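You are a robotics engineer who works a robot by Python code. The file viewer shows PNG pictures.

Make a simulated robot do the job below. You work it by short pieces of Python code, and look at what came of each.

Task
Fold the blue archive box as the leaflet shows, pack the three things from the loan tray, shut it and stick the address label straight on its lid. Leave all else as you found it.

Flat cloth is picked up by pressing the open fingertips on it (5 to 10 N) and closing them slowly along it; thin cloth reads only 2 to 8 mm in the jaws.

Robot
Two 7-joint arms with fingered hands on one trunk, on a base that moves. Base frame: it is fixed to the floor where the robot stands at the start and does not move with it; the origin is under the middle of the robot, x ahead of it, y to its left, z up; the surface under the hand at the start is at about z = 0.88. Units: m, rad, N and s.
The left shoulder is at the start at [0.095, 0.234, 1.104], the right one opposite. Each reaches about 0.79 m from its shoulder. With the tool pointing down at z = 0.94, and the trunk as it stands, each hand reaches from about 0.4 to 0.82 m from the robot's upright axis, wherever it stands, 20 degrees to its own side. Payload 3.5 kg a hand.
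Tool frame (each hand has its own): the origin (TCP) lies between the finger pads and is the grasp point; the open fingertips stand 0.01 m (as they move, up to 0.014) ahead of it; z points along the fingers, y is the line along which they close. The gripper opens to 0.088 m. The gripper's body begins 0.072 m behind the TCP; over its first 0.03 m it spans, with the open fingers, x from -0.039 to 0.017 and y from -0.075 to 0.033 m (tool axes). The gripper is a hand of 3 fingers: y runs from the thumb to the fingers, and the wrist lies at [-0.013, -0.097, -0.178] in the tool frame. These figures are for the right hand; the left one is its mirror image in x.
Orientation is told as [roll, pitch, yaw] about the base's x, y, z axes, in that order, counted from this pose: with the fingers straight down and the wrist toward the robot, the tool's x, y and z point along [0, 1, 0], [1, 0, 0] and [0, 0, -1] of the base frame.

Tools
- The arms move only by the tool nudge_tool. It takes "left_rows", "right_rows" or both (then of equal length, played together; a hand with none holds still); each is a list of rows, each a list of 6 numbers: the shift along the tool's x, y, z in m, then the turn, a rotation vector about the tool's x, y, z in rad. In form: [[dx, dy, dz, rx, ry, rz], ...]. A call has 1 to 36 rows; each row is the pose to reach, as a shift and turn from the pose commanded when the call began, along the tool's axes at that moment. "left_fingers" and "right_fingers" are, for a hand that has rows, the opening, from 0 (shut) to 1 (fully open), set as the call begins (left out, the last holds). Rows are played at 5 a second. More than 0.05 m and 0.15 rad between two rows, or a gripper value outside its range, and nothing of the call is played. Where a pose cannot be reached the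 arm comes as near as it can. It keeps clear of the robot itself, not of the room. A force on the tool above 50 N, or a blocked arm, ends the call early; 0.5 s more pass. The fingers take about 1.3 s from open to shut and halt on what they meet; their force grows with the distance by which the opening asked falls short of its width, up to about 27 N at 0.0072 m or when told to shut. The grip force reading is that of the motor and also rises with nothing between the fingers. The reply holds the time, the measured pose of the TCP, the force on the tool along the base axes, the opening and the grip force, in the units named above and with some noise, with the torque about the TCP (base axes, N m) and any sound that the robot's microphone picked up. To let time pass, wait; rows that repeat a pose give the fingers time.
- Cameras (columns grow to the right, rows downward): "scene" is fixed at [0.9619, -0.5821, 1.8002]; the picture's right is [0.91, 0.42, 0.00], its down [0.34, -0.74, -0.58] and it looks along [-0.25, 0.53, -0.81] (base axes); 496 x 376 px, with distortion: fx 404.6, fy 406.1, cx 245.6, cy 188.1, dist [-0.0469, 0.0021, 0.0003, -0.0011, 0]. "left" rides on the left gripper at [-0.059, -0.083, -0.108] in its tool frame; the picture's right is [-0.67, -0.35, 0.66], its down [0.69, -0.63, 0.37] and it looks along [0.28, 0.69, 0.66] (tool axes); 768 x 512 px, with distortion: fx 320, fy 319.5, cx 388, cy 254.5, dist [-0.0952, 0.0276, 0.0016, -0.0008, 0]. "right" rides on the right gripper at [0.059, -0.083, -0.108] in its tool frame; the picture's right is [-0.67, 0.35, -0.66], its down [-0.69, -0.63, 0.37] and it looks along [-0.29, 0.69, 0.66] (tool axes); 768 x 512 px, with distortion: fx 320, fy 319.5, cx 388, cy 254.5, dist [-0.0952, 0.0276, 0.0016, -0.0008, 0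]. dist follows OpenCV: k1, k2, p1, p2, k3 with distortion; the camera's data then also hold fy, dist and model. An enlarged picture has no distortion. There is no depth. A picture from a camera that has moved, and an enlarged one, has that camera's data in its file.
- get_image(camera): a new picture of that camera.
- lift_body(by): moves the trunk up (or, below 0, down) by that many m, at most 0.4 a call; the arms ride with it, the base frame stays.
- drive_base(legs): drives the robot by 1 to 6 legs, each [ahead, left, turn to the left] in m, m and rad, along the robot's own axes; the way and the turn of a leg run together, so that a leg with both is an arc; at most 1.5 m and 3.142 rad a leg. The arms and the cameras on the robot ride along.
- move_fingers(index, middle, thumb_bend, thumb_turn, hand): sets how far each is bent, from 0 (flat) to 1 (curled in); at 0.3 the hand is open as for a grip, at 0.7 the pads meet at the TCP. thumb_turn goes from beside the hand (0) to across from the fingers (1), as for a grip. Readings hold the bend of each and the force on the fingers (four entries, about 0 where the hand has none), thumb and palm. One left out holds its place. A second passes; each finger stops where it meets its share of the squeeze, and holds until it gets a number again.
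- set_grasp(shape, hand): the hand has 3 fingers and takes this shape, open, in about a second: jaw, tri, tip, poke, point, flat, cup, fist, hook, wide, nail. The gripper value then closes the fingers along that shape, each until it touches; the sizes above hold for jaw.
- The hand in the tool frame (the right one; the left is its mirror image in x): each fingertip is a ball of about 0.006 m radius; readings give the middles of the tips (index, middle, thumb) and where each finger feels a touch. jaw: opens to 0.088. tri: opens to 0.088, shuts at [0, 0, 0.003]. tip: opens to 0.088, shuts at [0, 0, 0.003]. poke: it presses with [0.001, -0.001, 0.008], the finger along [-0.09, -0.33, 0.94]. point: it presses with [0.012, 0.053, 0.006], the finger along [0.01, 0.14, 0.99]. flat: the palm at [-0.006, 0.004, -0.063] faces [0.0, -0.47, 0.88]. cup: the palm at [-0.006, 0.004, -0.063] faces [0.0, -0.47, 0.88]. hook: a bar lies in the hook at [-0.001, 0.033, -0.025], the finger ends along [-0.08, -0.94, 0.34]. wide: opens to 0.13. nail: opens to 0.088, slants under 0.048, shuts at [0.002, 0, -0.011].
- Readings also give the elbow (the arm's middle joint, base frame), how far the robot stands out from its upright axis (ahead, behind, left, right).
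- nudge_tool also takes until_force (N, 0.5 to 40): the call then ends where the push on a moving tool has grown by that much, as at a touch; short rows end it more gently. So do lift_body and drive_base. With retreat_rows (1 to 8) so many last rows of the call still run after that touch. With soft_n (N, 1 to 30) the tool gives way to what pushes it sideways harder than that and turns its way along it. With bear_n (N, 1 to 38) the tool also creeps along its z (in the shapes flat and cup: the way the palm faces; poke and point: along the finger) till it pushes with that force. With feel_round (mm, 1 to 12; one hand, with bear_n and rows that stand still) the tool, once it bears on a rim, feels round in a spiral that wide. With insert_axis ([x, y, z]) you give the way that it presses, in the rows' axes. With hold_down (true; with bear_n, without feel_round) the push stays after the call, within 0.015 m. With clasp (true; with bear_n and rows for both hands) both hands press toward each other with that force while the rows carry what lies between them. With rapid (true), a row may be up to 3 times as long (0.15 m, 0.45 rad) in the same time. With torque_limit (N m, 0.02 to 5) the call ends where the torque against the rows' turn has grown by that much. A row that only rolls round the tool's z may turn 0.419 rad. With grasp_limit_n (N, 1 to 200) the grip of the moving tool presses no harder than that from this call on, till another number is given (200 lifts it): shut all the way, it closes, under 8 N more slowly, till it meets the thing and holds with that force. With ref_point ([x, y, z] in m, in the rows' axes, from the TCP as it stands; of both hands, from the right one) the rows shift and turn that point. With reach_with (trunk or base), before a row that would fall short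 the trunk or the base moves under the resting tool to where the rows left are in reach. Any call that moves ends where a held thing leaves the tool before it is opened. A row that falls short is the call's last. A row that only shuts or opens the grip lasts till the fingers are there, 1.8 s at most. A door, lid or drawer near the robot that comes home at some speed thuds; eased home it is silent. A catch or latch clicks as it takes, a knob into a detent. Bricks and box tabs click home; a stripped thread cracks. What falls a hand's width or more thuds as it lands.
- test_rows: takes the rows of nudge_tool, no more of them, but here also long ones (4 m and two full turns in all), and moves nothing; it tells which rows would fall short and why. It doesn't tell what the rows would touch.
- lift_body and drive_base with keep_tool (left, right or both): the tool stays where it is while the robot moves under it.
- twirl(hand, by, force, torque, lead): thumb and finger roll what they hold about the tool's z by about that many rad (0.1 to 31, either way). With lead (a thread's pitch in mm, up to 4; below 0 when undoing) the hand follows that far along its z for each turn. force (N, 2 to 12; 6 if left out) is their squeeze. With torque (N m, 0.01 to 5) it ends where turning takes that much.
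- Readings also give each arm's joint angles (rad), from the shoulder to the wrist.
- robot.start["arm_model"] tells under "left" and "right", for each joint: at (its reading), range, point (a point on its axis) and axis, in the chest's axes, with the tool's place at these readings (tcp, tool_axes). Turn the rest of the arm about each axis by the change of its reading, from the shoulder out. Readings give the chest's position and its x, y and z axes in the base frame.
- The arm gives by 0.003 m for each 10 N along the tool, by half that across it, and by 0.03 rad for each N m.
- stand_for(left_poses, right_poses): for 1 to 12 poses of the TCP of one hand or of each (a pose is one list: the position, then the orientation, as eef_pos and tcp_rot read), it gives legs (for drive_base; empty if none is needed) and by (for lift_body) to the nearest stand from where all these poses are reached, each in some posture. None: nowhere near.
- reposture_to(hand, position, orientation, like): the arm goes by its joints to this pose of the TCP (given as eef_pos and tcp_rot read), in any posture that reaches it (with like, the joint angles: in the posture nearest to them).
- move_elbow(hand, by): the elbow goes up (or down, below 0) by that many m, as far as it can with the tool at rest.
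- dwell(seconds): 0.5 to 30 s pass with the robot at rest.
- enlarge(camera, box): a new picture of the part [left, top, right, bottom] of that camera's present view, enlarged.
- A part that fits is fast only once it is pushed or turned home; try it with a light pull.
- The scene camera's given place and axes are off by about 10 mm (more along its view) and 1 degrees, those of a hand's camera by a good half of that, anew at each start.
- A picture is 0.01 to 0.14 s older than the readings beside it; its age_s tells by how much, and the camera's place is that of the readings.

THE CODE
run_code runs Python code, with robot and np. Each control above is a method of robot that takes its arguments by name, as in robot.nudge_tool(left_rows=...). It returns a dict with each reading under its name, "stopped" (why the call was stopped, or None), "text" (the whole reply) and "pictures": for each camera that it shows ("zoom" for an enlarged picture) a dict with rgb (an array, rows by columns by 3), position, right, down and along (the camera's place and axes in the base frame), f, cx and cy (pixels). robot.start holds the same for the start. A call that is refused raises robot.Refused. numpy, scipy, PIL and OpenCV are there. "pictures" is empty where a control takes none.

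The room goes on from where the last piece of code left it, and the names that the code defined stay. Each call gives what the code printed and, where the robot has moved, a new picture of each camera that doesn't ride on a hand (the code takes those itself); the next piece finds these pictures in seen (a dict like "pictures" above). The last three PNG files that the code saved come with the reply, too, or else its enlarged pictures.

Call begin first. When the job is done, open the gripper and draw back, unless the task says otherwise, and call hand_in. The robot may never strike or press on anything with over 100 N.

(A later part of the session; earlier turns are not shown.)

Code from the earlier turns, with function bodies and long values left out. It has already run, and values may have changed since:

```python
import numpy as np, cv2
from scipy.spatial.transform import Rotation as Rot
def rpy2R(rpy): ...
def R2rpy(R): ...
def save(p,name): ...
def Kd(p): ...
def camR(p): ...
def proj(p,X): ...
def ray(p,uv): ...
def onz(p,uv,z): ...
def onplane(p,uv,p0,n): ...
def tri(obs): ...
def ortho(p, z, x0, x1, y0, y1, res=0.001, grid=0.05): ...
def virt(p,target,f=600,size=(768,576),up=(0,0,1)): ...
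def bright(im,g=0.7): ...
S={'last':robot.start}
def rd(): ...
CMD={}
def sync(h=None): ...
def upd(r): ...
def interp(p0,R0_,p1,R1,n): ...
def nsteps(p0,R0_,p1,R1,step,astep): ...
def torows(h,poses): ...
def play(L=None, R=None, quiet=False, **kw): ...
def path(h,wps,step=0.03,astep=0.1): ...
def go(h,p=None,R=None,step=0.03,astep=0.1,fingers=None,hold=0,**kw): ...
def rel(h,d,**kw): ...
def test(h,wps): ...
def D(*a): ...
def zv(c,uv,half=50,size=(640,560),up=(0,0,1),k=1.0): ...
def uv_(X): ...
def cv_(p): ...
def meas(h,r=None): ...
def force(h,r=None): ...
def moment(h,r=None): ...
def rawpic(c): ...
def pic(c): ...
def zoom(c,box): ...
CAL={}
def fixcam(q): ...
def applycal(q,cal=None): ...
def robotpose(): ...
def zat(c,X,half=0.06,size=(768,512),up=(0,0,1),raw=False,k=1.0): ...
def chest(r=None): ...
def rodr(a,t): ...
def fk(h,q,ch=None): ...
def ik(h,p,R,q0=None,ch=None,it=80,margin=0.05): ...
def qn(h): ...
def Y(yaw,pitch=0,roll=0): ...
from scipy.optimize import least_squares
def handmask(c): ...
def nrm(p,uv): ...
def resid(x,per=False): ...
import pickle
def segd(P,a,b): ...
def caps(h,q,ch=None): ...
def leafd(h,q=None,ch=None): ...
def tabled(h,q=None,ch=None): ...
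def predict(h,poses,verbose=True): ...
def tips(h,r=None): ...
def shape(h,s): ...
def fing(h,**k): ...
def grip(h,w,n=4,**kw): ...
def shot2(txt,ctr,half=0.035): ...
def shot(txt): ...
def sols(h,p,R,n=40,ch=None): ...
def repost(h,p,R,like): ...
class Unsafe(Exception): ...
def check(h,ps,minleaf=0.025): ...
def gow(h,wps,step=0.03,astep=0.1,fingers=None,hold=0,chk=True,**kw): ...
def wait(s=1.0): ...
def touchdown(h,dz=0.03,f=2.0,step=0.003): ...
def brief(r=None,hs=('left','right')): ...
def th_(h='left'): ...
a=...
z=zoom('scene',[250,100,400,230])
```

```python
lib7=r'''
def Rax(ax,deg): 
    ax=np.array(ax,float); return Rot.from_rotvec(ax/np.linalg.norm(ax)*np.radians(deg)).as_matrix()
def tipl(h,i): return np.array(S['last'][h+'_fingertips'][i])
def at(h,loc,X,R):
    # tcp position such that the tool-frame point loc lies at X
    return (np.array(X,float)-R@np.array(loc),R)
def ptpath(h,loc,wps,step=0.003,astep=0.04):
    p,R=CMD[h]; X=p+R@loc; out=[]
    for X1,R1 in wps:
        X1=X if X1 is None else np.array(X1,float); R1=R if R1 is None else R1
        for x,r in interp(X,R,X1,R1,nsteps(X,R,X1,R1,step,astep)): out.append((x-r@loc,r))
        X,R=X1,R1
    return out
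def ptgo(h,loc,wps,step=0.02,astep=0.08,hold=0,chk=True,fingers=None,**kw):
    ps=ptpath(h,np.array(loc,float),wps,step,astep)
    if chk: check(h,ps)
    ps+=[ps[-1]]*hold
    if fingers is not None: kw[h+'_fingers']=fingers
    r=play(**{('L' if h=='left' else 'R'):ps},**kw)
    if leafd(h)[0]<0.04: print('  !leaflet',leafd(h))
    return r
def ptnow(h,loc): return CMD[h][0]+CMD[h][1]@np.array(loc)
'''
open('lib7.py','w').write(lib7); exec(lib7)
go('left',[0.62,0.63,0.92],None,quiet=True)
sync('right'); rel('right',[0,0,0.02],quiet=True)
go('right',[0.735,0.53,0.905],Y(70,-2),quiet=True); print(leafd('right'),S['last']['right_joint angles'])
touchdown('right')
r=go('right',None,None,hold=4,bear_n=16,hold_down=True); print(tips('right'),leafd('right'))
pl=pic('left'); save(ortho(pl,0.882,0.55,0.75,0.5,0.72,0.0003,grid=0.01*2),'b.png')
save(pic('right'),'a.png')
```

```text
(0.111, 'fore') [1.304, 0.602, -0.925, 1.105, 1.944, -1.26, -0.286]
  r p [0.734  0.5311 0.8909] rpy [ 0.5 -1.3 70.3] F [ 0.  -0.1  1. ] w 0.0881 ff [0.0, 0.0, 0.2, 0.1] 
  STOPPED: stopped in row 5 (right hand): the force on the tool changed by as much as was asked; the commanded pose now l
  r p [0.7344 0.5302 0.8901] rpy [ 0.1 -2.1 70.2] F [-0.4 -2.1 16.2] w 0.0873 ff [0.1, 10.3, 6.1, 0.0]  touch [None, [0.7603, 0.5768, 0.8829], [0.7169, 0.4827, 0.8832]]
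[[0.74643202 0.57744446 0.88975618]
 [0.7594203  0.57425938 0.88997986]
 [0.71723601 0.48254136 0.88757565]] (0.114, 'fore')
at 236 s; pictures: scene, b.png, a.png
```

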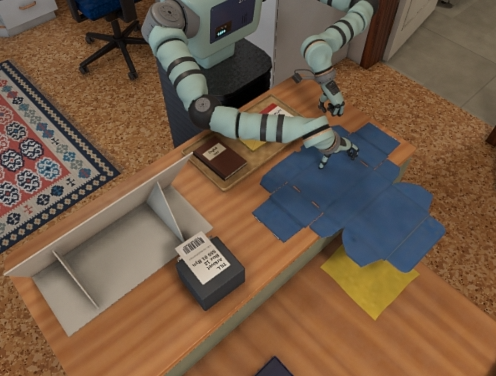

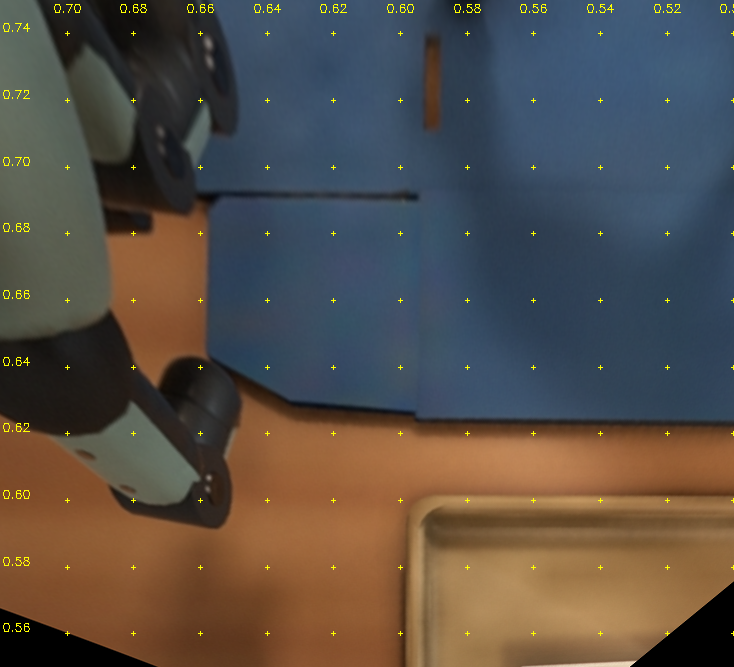

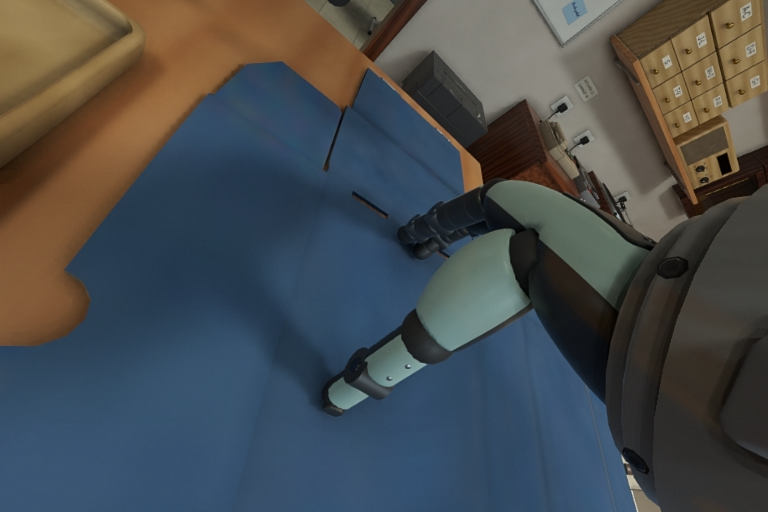

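```python
gow('left',[([0.634,0.613,0.885],Y(0,0))],quiet=True)
touchdown('left',f=1.5)
r=go('left',None,None,hold=2,bear_n=2.0,quiet=True); th_()
r=rel('left',[0.02,0,0],step=0.001,until_force=3.0,quiet=True); th_()
r=rel('left',[0,0,0.0001],hold=3,bear_n=6,insert_axis=[0,1,0],quiet=True); th_()
r=rel('left',[0,0,0.008],step=0.0007,bear_n=6,insert_axis=[0,1,0],quiet=True); th_()
nl=tipl('left',2)+[0,0.0045,0.005]
if force('left')[0]<-3:
    X=ptnow('left',nl)
    r=ptgo('left',nl,[(X+[0.001,0,0.005],Y(0,-15))],step=0.001,astep=0.02,bear_n=6,insert_axis=[0,1,0]); th_()
brief()
a=zat('right',tips('left')[2]+[0.005,-0.005,0],0.03); save(bright(a['rgb']),'a.png')
a=zat('left',tips('left')[2]+[0,-0.01,0],0.03); save(bright(a['rgb']),'b.png')
```

```text
l p [0.6316 0.6148 0.8754] rpy [ 0.1 -0.2 -0.1] F [-1.2  0.4  0.4] w 0.0261 ff [0.1, 0.0, 0.3, 0.0]  touch [None, None, [0.6126, 0.6121, 0.8803]]
  STOPPED: stopped in row 5 (left hand): the force on the tool changed by as much as was asked; the commanded pose now li
thumb [0.6092 0.6145 0.8868] F [-0.5 -0.4  1.6] ff 2.4 touch rel [-0.0038  0.0013  0.0061]
  l p [0.6321 0.615  0.8749] rpy [ 0.1 -0.1 -0.1] F [-0.4 -1.2  3.1] w 0.0255 ff [0.1, 0.0, 2.6, 0.0]  touch [None, None, [0.6102, 0.6123, 0.8808]]
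  STOPPED: stopped in row 3 (left hand): the force on the tool changed by as much as was asked; the commanded pose now li
thumb [0.6096 0.6145 0.8866] F [-0.4 -1.2  3.1] ff 2.6 touch rel [-0.0022  0.0006  0.0058]
thumb [0.6147 0.6133 0.8859] F [-0.8  0.6  2.7] ff 2.4 touch rel [-0.0038  0.0015  0.0069]
thumb [0.6274 0.6149 0.8925] F [-0.6 -0.2  0.5] ff 0.0 touch rel None
  l p [0.6498 0.6153 0.8809] rpy [ 0.1 -0.2 -0.1] F [-0.6 -0.2  0.5] w 0.0261 ff [0.0, 0.0, 0.0, 0.0] 
  r p [0.7351 0.5299 0.891 ] rpy [ 0.2 -1.5 70.2] F [-0.4 -1.9 15.4] w 0.0784 ff [0.1, 7.7, 8.3, 0.0]  touch [None, [0.7613, 0.5756, 0.883], [0.7145, 0.4807, 0.8838]]
at 246 s; pictures: scene, a.png, b.png
```

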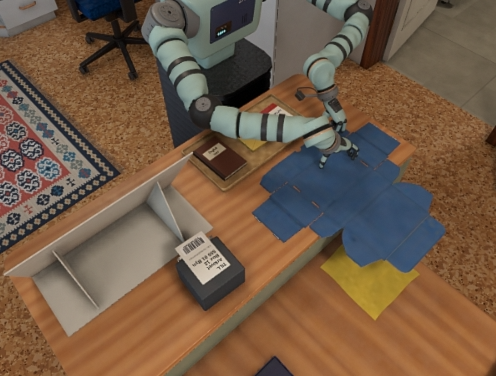

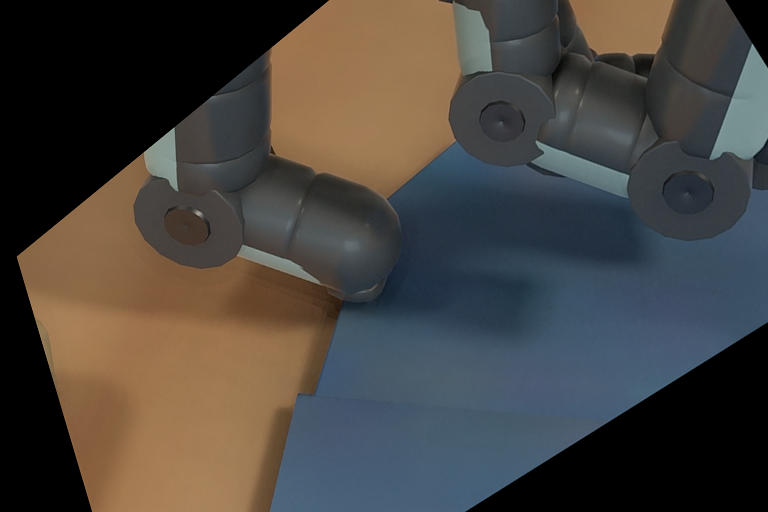

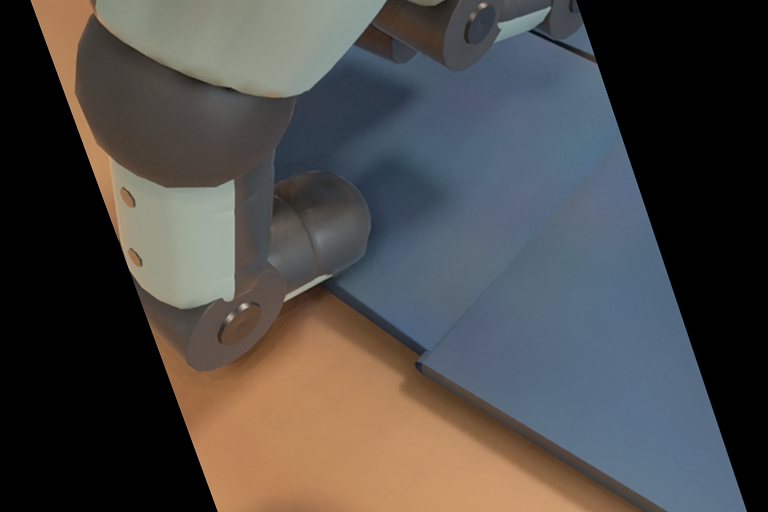

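```python
def fm(h,s=0.5):
    r=wait(s); return force(h,r)
gow('left',[([0.636,0.613,0.885],Y(0,0))],quiet=True)
touchdown('left',f=1.5)
r=go('left',None,None,hold=2,bear_n=2.0,quiet=True); th_()
for i in range(14):
    r=rel('left',[0.0015 if tips('left')[2][0]>0.617 else 0.003,0,0],hold=2,quiet=True)
    if force('left')[0]<-4: break
th_()
assert force('left')[0]<-4
r=rel('left',[0,0,0.009],step=0.0007,bear_n=6,insert_axis=[0,1,0],quiet=True); th_()
nl=tipl('left',2)+[0,0.0045,0.005]
if force('left')[0]<-3:
    X=ptnow('left',nl)
    r=ptgo('left',nl,[(X+[0.001,0,0.005],Y(0,-15))],step=0.001,astep=0.02,bear_n=6,insert_axis=[0,1,0]); th_()
brief()
a=zat('right',tips('left')[2]+[0.005,-0.005,0],0.03); save(bright(a['rgb']),'a.png')
a=zat('left',tips('left')[2]+[0,-0.01,0],0.03); save(bright(a['rgb']),'b.png')
```

```text
l p [0.6339 0.6109 0.8752] rpy [-0.1 -0.1  0.1] F [ 0.7  0.3 -0.2] w 0.0259 ff [0.1, 0.1, 0.2, 0.0] 
  STOPPED: stopped in row 5 (left hand): the force on the tool changed by as much as was asked; the commanded pose now li
thumb [0.6113 0.6106 0.8864] F [-0.4  0.5  3.6] ff 3.4 touch rel [-0.0023 -0.0003  0.0061]
thumb [0.6211 0.6116 0.8869] F [-4.7 -0.1  4.8] ff 7.2 touch rel [-0.0013  0.003   0.0059]
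thumb [0.6238 0.6105 0.8901] F [-3.   0.4 -0.6] ff 4.0 touch rel [0.0023 0.0037 0.0053]
  l p [0.6477 0.6117 0.881 ] rpy [-0.1 -0.1 -0. ] F [-3.   0.4 -0.6] w 0.0283 ff [0.1, 0.1, 4.0, 0.1]  touch [None, None, [0.6275, 0.6128, 0.8848]]
  r p [0.7351 0.5302 0.8915] rpy [ 0.1 -1.8 70.2] F [ 1.5 -1.5 15.2] w 0.0785 ff [0.0, 8.8, 7.2, 0.1]  touch [None, [0.762, 0.5766, 0.8826], [0.7142, 0.4815, 0.8836]]
at 258 s; pictures: scene, a.png, b.png
```

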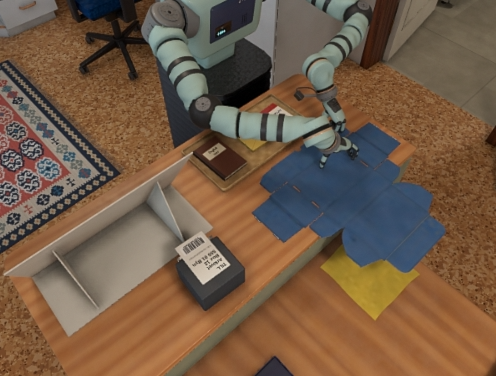

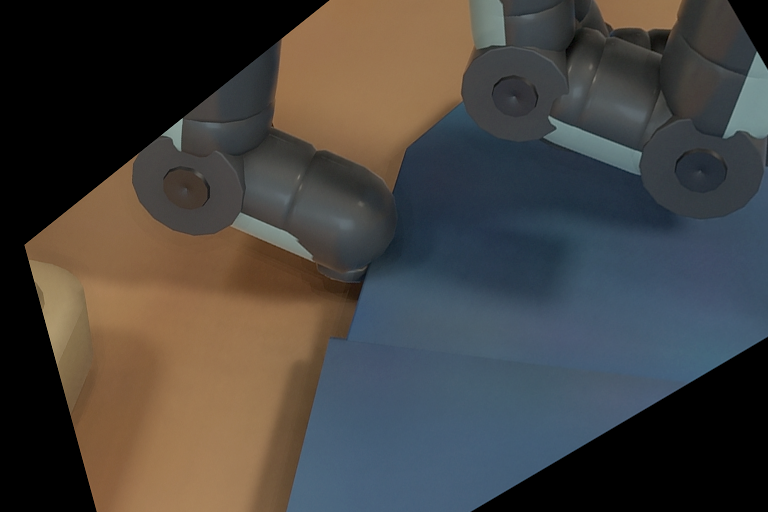

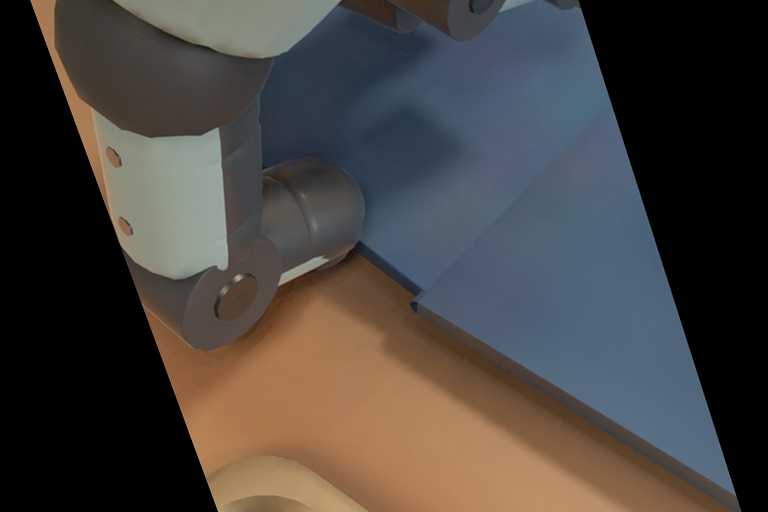

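```python
nl=tipl('left',2)+[0,0.004,0.005]
X=ptnow('left',nl)
r=ptgo('left',nl,[(X+[0.0005,0,0.004],None),(X+[0.0015,0,0.010],Y(0,-15))],step=0.001,astep=0.015,bear_n=6,insert_axis=[0,1,0]); th_()
brief()
a=zat('right',tips('left')[2]+[0.005,-0.005,0],0.03); save(bright(a['rgb']),'a.png')
a=zat('left',tips('left')[2]+[0,-0.01,0],0.03); save(bright(a['rgb']),'b.png')
```

```text
l p [0.6511 0.6127 0.8958] rpy [ -0.2 -14.4  -0.1] F [-6.2  1.  -1.9] w 0.0283 ff [0.1, 0.1, 5.2, 0.1]  touch [None, None, [0.6324, 0.615, 0.894]]
thumb [0.6257 0.6116 0.8987] F [-6.2  1.  -1.9] ff 5.2 touch rel [0.0035 0.0053 0.0062]
  l p [0.6511 0.6127 0.8958] rpy [ -0.2 -14.4  -0.1] F [-6.2  1.  -1.9] w 0.0283 ff [0.1, 0.1, 5.2, 0.1]  touch [None, None, [0.6324, 0.615, 0.894]]
  r p [0.7354 0.531  0.8908] rpy [ 0.1 -1.7 70.1] F [ 3.9 -0.8 14.6] w 0.0779 ff [0.1, 9.1, 6.2, 0.1]  touch [None, [0.762, 0.5768, 0.8828], [0.7142, 0.4818, 0.8837]]
at 266 s; pictures: scene, a.png, b.png
```

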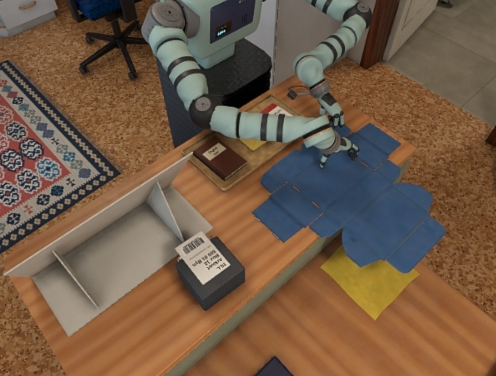

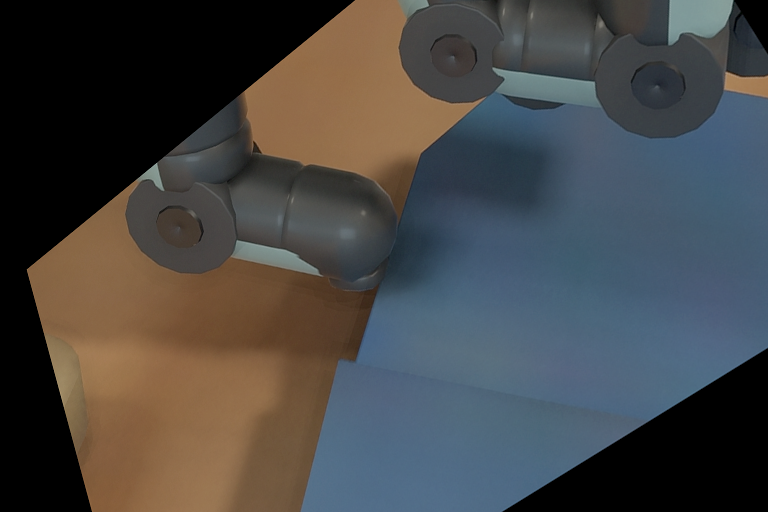

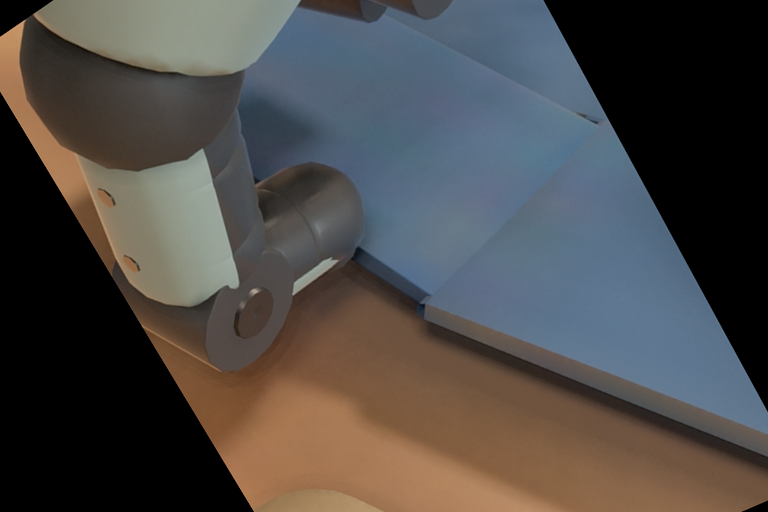

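```python
def axis_tool(h,d):
    d=np.array(d,float); return list(map(float,CMD[h][1].T@(d/np.linalg.norm(d))))
C=np.array([0.692,0.612,0.882])
for th1,pit in ((20,-24),(30,-28),(42,-28)):
    X=ptnow('left',nl); rad=np.hypot(X[0]-C[0],X[2]-C[2]); th0=np.degrees(np.arctan2(X[2]-C[2],C[0]-X[0]))
    X1=np.array([C[0]-rad*np.cos(np.radians(th1)),X[1],C[2]+rad*np.sin(np.radians(th1))])
    tm=np.radians((th0+th1)/2*0.7)
    r=ptgo('left',nl,[(X1,Y(0,pit))],step=0.001,astep=0.015,bear_n=6,insert_axis=axis_tool('left',[np.cos(tm),0,-np.sin(tm)]),quiet=True)
    print(round(th0,1),round(rad,4)); th_()
    if np.linalg.norm(force('left'))<2: break
brief()
a=zat('right',tips('left')[2]+[0.005,-0.005,0],0.04); save(bright(a['rgb']),'a.png')
save(pic('left'),'b.png')
```

```text
11.8 0.0625
thumb [0.6377 0.6119 0.9101] F [0.4 0.6 0.3] ff 0.0 touch rel None
  l p [0.6627 0.6126 0.908 ] rpy [  0.  -24.4   0.1] F [0.4 0.6 0.3] w 0.0261 ff [0.0, 0.0, 0.0, 0.0] 
  r p [0.7356 0.5307 0.8909] rpy [ 0.1 -1.8 70.1] F [ 1.7 -2.2 17. ] w 0.0778 ff [0.1, 9.3, 7.2, 0.0]  touch [None, [0.7618, 0.5781, 0.8836], [0.7147, 0.4832, 0.8832]]
at 271 s; pictures: scene, a.png, b.png
```

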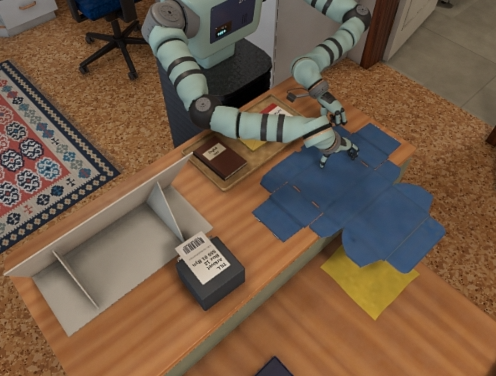

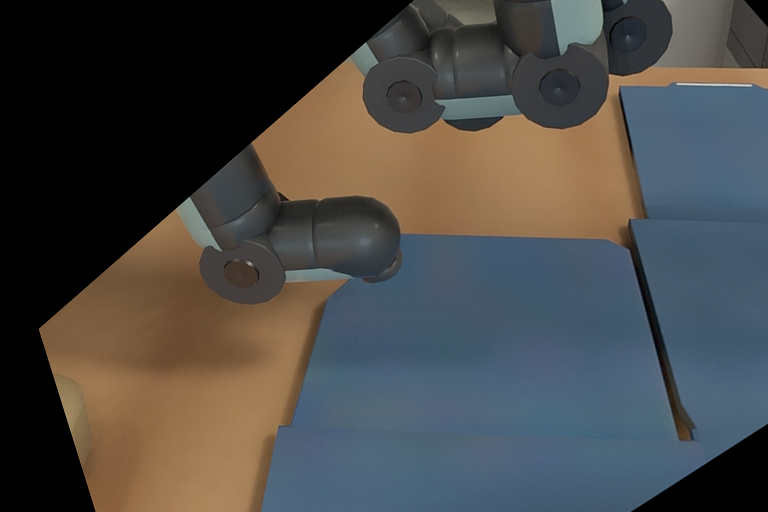

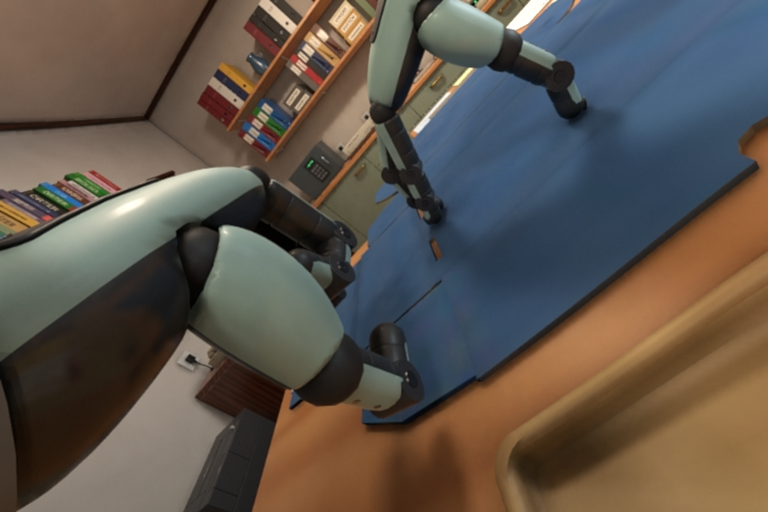

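```python
go('left',[0.60,0.72,1.05],Y(-30,10),quiet=True)
sync('right'); rel('right',[0,0,0.03],quiet=True)
go('right',[0.66,0.36,1.04],Y(20,10),quiet=True); print(leafd('right'))
lib8=r'''
BX=dict(u=0.757,v=0.483,z=0.8825,yaw=0.0,pitch=0.0,roll=0.0,F=0,B=0,eFL=0,eFR=0,eBL=0,eBR=0,L=0,R=0,L1=0,L2=0,R1=0,R2=0,lid=0,dL=0,dR=0,T=0)
DM=dict(W=0.1345,L=0.222,hF=0.0675,hB=0.0665,hS=0.0705,top=0.007,hI=0.0645,ear=0.0615,lid=0.130,lidw=0.207,tuck=0.060,dust=0.058)
def boxmodel(b=None):
    b=b or BX; d=DM; w=d['W']/2; l=d['L']/2
    T0=np.eye(4); T0[:3,:3]=Rot.from_euler('xyz',[b['roll'],b['pitch'],b['yaw']],degrees=True).as_matrix(); T0[:3,3]=[b['u'],b['v'],b['z']]
    def hinge(T,p,out,ang):
        out=np.array([out[0],out[1],0.]); ax=np.cross(out,[0,0,1.]); R=Rax(ax,ang); p=np.array([p[0],p[1],0.])
        H=np.eye(4); H[:3,:3]=R; H[:3,3]=p-R@p; return T@H
    P={}; TT={}
    def add(n,T,pts):
        pts=np.array(pts,float); P[n]=(T[:3,:3]@np.c_[pts,np.zeros(len(pts))].T).T+T[:3,3]; TT[n]=T
    add('base',T0,[(-w,-l),(-w,l),(w,l),(w,-l)])
    TF=hinge(T0,(-w,0),(-1,0),b['F']); f=-w-d['hF']
    add('F',TF,[(-w,-l),(f,-l),(f,-0.011),(f+0.008,-0.008),(f+0.011,0),(f+0.008,0.008),(f,0.011),(f,l),(-w,l)])
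    TB=hinge(T0,(w,0),(1,0),b['B']); k=w+d['hB']
    add('B',TB,[(w,-l),(k,-l),(k,l),(w,l)])
    TL=hinge(TB,(k,0),(1,0),b['lid']); e=k+d['lid']; lw=d['lidw']/2
    add('lid',TL,[(k,-lw),(e,-lw),(e,lw),(k,lw)])
    TK=hinge(TL,(e,0),(1,0),b['T']); t=e+d['tuck']; tw=0.0975
    add('T',TK,[(e,-tw),(t-0.02,-tw),(t-0.006,-tw+0.006),(t,-tw+0.02),(t,tw-0.02),(t-0.006,tw-0.006),(t-0.02,tw),(e,tw)])
    for s,n in ((1,'L'),(-1,'R')):
        E=l+d['ear']
        add('eF'+n,hinge(TF,(0,s*l),(0,s),b['eF'+n]),[(-w-0.002,s*l),(-w-0.002,s*(E-0.003)),(-w-0.005,s*E),(f+0.018,s*E),(f+0.004,s*(E-0.025)),(f+0.002,s*l)])
        add('eB'+n,hinge(TB,(0,s*l),(0,s),b['eB'+n]),[(w+0.002,s*l),(w+0.002,s*(E-0.003)),(w+0.005,s*E),(k-0.017,s*E),(k-0.003,s*(E-0.025)),(k-0.001,s*l)])
        TS=hinge(T0,(0,s*l),(0,s),b[n]); a=l+d['hS']
        add(n,TS,[(-w-0.001,s*l),(-w-0.001,s*a),(w+0.001,s*a),(w+0.001,s*l)])
        T1=hinge(TS,(0,s*a),(0,s),b[n+'1']); a2=a+d['top']; wi=w-0.003
        add(n+'1',T1,[(-wi,s*a),(-wi,s*a2),(wi,s*a2),(wi,s*a)])
        T2=hinge(T1,(0,s*a2),(0,s),b[n+'2']); a3=a2+d['hI']; wj=w-0.0055
        add(n+'2',T2,[(-wi,s*a2),(-wj,s*a3),(-0.047,s*a3),(-0.045,s*(a3+0.003)),(-0.024,s*(a3+0.003)),(-0.022,s*a3),(0.022,s*a3),(0.024,s*(a3+0.003)),(0.045,s*(a3+0.003)),(0.047,s*a3),(wj,s*a3),(wi,s*a2)])
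        D_=lw-0.001
        add('d'+n,hinge(TL,(0,s*D_),(0,s),b['d'+n]),[(k+0.003,s*D_),(k+0.012,s*(D_+0.022)),(k+0.03,s*(D_+0.04)),(k+0.06,s*(D_+d['dust'])),(e-0.026,s*(D_+d['dust'])),(e-0.007,s*D_)])
        for j,c in enumerate((-0.0345,0.0345)):
            add('slot%s%d'%(n,j),T0,[(c-0.014,s*(l-0.0065)),(c+0.014,s*(l-0.0065)),(c+0.014,s*(l-0.0015)),(c-0.014,s*(l-0.0015))])
    boxmodel.T=TT
    return P
def overlay(p,b=None,g=0.7,only=None,col=(255,255,0),sc=1):
    im=bright(p['rgb'],g).copy()
    if sc!=1: im=cv2.resize(im,None,fx=sc,fy=sc,interpolation=cv2.INTER_CUBIC)
    for n,pts in boxmodel(b).items():
        if only and n not in only: continue
        q=np.vstack([np.linspace(pts[i],pts[(i+1)%len(pts)],6) for i in range(len(pts))])
        uv=(proj(p,q)+0.5)*sc-0.5
        K,_=Kd(p); Xc=(q-p['position'])@camR(p).T
        ok=(Xc[:,2]>0.01)&(np.hypot(Xc[:,0],Xc[:,1])<1.9*Xc[:,2])
        for i in range(len(uv)-1):
            if ok[i] and ok[i+1]: cv2.line(im,tuple((uv[i]*16).astype(int).tolist()),tuple((uv[i+1]*16).astype(int).tolist()),col,1,cv2.LINE_AA,4)
    return im
def orthov(p,z,x0,x1,y0,y1,res,b=None,grid=0.05):
    im=bright(ortho(p,z,x0,x1,y0,y1,res,grid),0.8).copy()
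    for n,pts in boxmodel(b).items():
        if np.abs(pts[:,2]-z).max()>0.004: continue
        uv=np.c_[(y1-pts[:,1])/res,(x1-pts[:,0])/res]
        cv2.polylines(im,[(uv*16).astype(np.int32)],True,(255,255,0),1,cv2.LINE_AA,4)
    return im
'''
open('lib8.py','w').write(lib8); exec(lib8)
BX.update(u=0.7565,v=0.483,yaw=-0.7)
pl=pic('left'); pr=pic('right'); zs=zoom('scene',[230,100,460,290])
save(orthov(pl,0.8825,0.58,1.12,0.2,0.78,0.0006),'a.png')
save(orthov(pr,0.8825,0.58,1.12,0.2,0.78,0.0006),'b.png')
save(orthov(zs,0.8825,0.58,1.12,0.2,0.78,0.0006),'c.png')
```

```text
(0.106, 'fore')
at 280 s; pictures: scene, a.png, b.png, c.png
```

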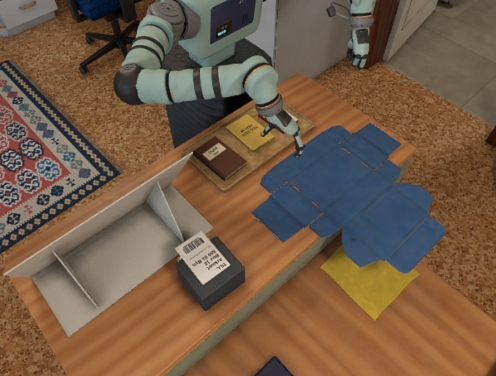

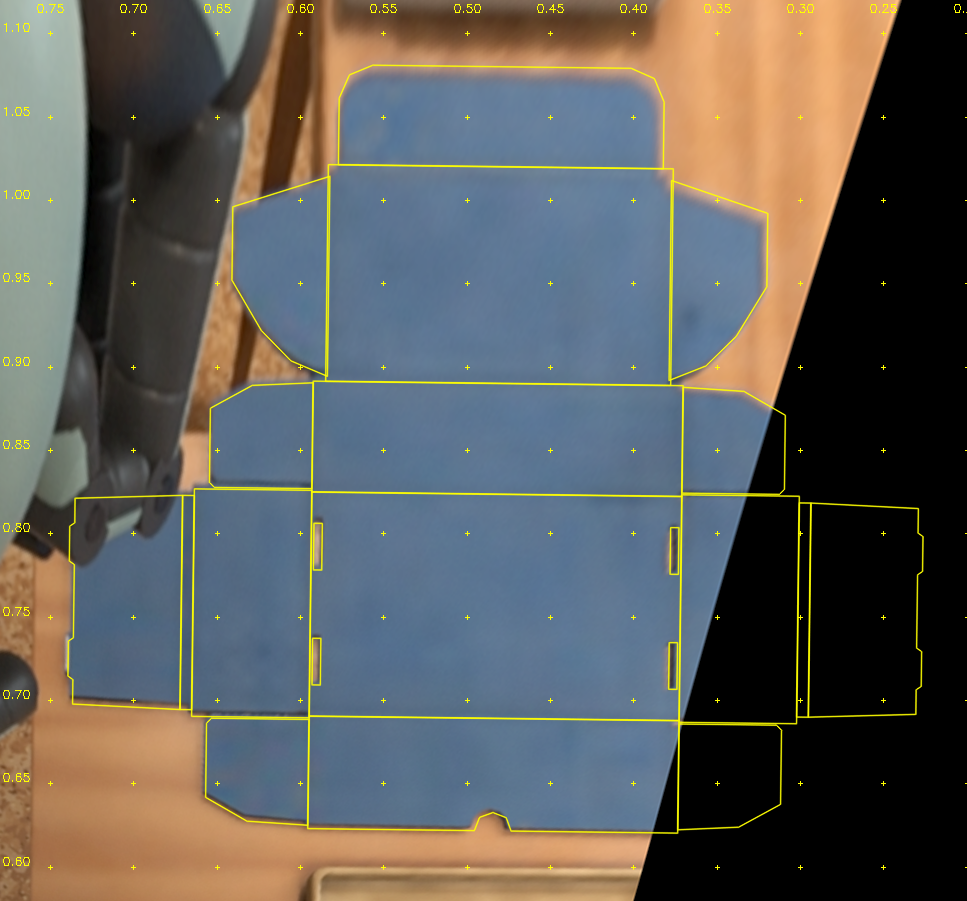

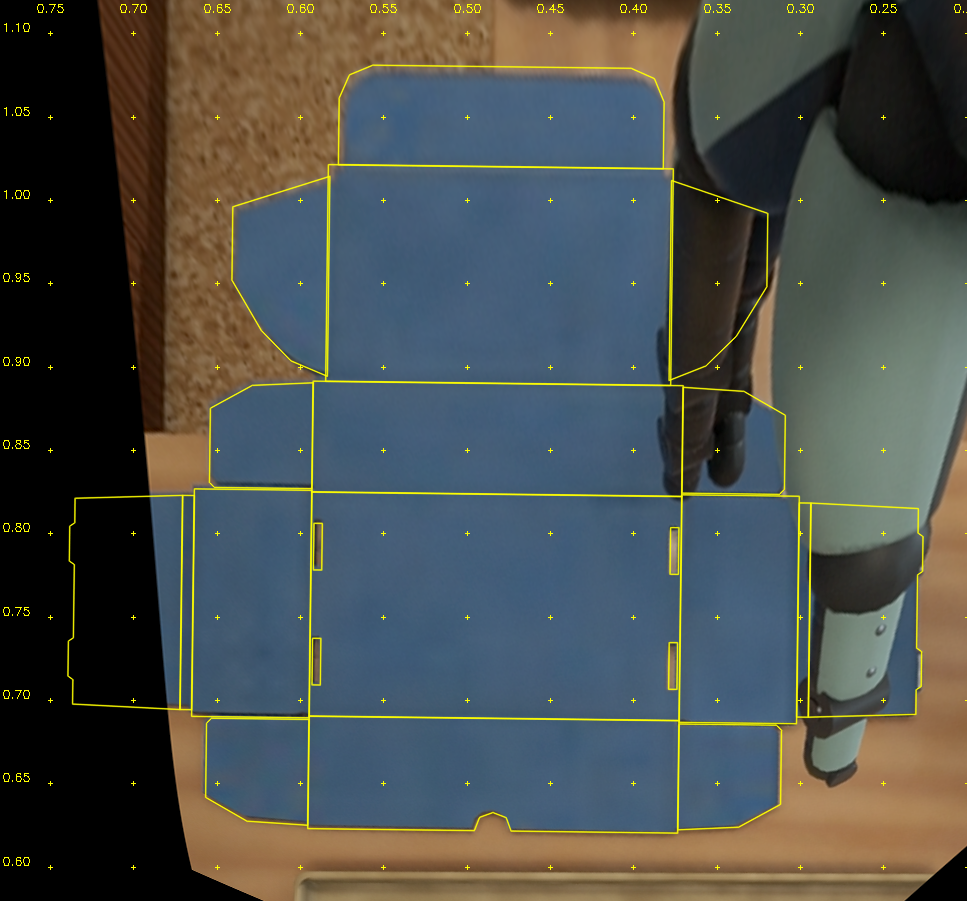

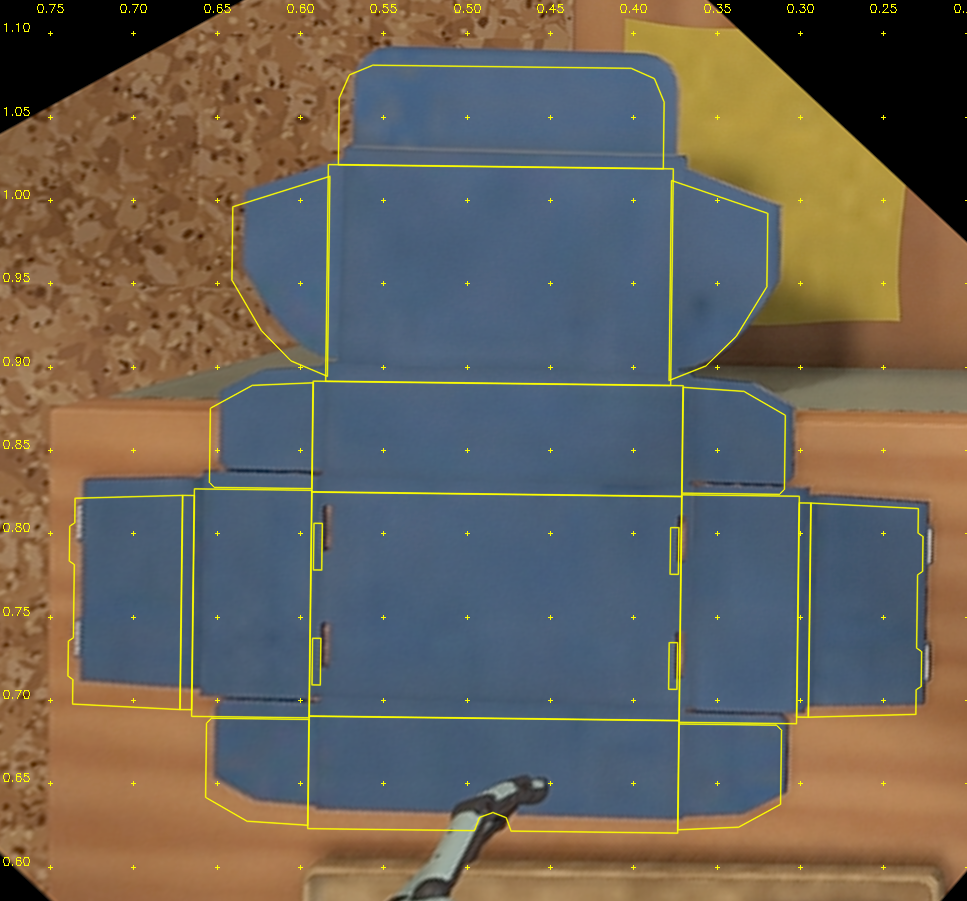

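```python
def o2w(c,r,x1=1.12,y1=0.78,res=0.0006,z=0.8825): return np.array([x1-r*res,y1-c*res,z])
pairs=[((328,528),(318,546)),((326,645),(317,661)),((83,479),(75,498)),((80,680),(72,704)),((929,501),(918,509)),((927,705),(916,714)),((214,775),(206,797)),((787,793),(781,804)),((219,392),(210,408)),((794,405),(785,415)),((316,809),(308,828))]
UVs=np.array([proj(zs,o2w(*a))[0] for a,b in pairs]); Xs=np.array([o2w(*b) for a,b in pairs])
def rs(x): return np.r_[(proj(applycal(zs,x),Xs)-UVs).ravel(), x/np.array([.01,.01,.02,.017,.017,.017])*0.7]
s=least_squares(rs,np.zeros(6),x_scale=0.01); print(s.x.round(4), np.abs(s.fun).max())
CAL['scene']=s.x
ims=[]
for h in ('right','left'):
    a=zat('scene',tips(h).mean(0),0.08,raw=True); im=cv2.resize(a['rgb'],None,fx=1.5,fy=1.5)
    for t in proj(a,tips(h)): cv2.circle(im,tuple(int(x*1.5) for x in t),3,(255,0,0),-1)
    ims.append(im[:560,:740])
save(np.hstack(ims),'a.png')
zs=applycal(zs); save(orthov(zs,0.8825,0.58,1.12,0.2,0.78,0.0006),'c.png')
```

```text
[ 0.0146  0.0032  0.0041 -0.0083  0.014   0.0075] 1.023043447238802
at 280 s; pictures: a.png, c.png
```

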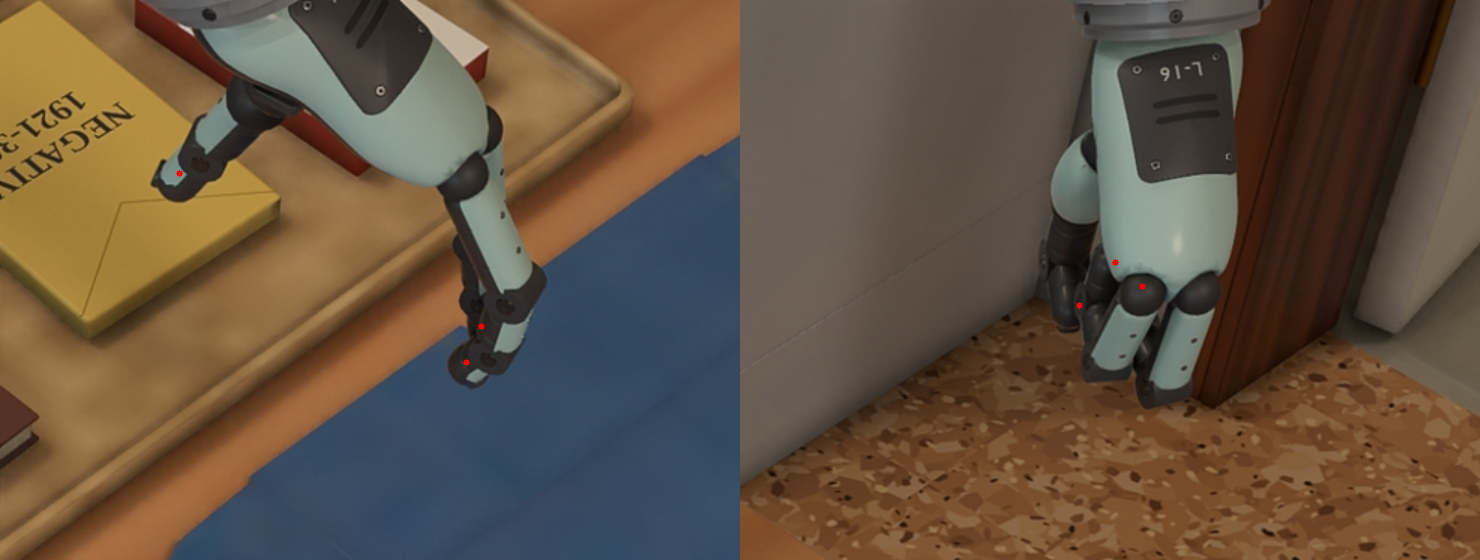

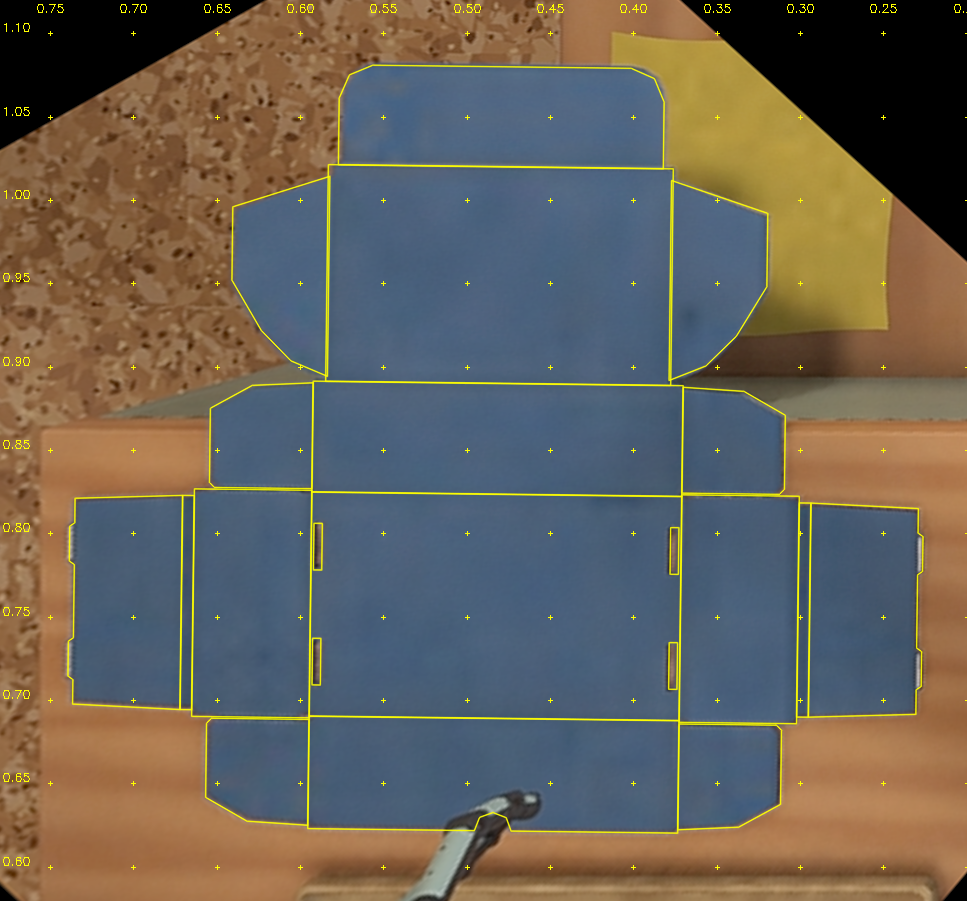

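```python
pickle.dump(CAL,open('cal.pkl','wb'))
r=upd(robot.drive_base(legs=[[0,0.10,0]])); sync(); print(robotpose())
fing('right',index=0.0,middle=0.0,thumb_bend=0.0,thumb_turn=1.0); r=wait(1.5); print(r['right_fingertips'])
m,t=tipl('right',1),tipl('right',2); d=m-t
R=Y(np.degrees(np.arctan2(-d[0],d[1])),np.degrees(np.arctan2(-d[2],d[1]))); print(R@d, R2rpy(R))
mid=(m+t)/2
tg=at('right',mid,[0.7545,0.295,0.90],R); predict('right',path('right',[tg]))
ptgo('right',mid,[([0.7545,0.295,0.95],R),([0.7545,0.295,0.90],R)]); print(tips('right'),leafd('right'))
a=zat('scene',[0.755,0.31,0.89],0.09,raw=True); save(overlay(a,sc=2),'a.png')
```

```text
(np.float64(0.11261012059693812), np.float64(0.6900298042397467), np.float64(0.17030800551563388))
[[0.0098, 0.0803, -0.0206], [-0.0085, 0.0891, -0.0166], [0.0026, -0.065, -0.0067]]
[1.54816115e-01 2.28237457e-05 1.54510576e-18] [0.         0.06415583 0.07190696]
  pred right leaf (0.072, 'fore2') table (0.052, 'hand') err 0.0 q [ 1.12  1.21 -1.03  1.3   1.6  -1.02  0.59]
  r p [0.7428 0.2968 0.8878] rpy [-0.2  3.6  4.4] F [-0.2 -0.1 -0.3] w 0.1316 ff [0.0, 0.0, 0.0, 0.0] 
[[0.82308829 0.31259455 0.90337748]
 [0.83290409 0.29436914 0.89841416]
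 [0.67835229 0.29450104 0.89856857]] (0.071, 'fore2')
at 288 s; pictures: scene, a.png
```

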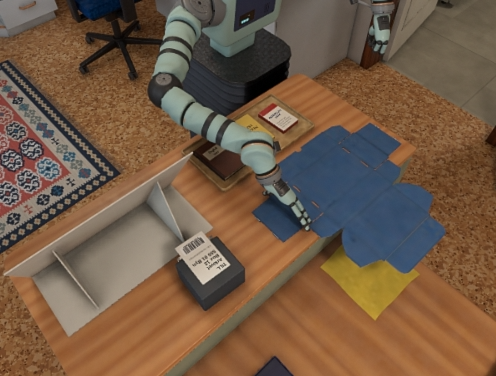

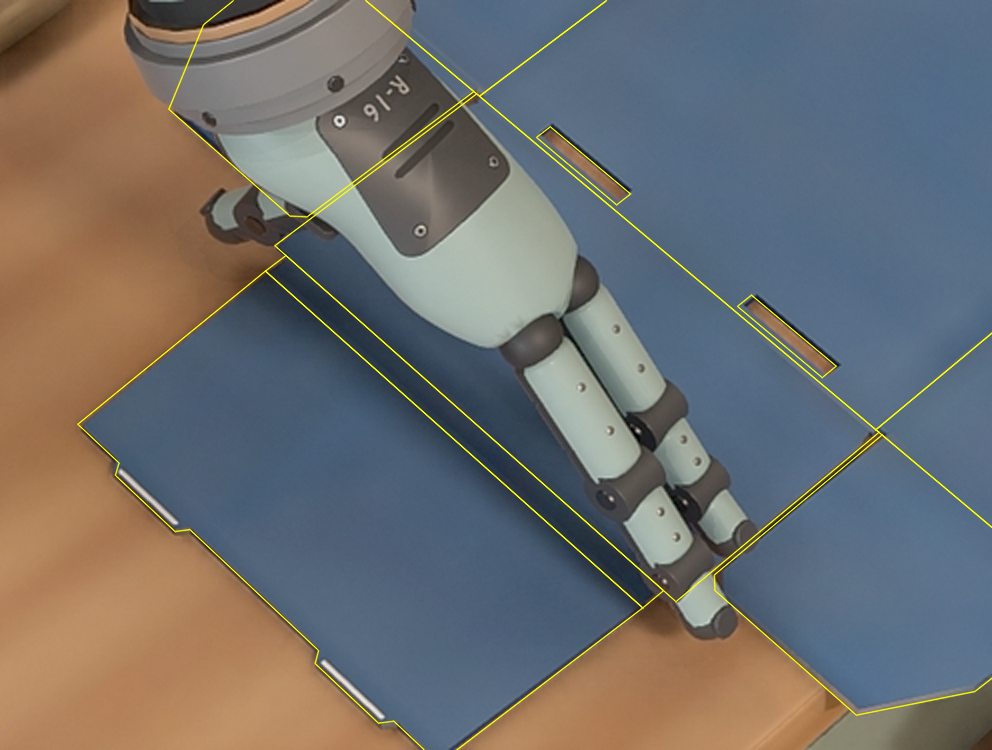

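```python
touchdown('right',dz=0.018,f=2.0,step=0.002)
r=go('right',None,None,hold=2,bear_n=2.0); print(tips('right'))
r=rel('right',[0,0.06,0],step=0.004,bear_n=2.0); print(tips('right'))
def topview(b=None,name='a.png',box=[230,60,490,290],rng=(0.56,1.12,0.3,0.98),res=0.0007):
    z=zoom('scene',box); save(orthov(z,0.8825,*rng,res,b=b),name); return z
BX['v']+=0.05
z=topview()
```

```text
r p [0.7431 0.297  0.8758] rpy [-0.2  3.8  4.3] F [ 0.  -0.3  1.3] w 0.1317 ff [0.1, 0.1, 1.6, 0.1]  touch [None, None, [0.6794, 0.2914, 0.8797]]
  STOPPED: stopped in row 9 (right hand): the force on the tool changed by as much as was asked; the commanded pose now l
  r p [0.7437 0.2982 0.8742] rpy [-0.3  3.7  4.2] F [-1.2  0.7  1.7] w 0.1318 ff [0.1, 0.3, 1.5, 0.0]  touch [None, None, [0.6821, 0.285, 0.8791]]
[[0.8249553  0.31389053 0.88942941]
 [0.83359372 0.29565605 0.88585014]
 [0.68154852 0.28458983 0.88529861]]
  r p [0.7439 0.3571 0.877 ] rpy [0.2 3.6 4.3] F [ 0.3 -0.7  0.5] w 0.1311 ff [0.0, 0.4, 0.4, 0.0]  touch [None, [0.8346, 0.354, 0.883], [0.6881, 0.3346, 0.884]]
[[0.82509311 0.37273648 0.89238836]
 [0.83543869 0.35376688 0.88886222]
 [0.68368993 0.3350778  0.8885549 ]]
at 294 s; pictures: scene, a.png
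```

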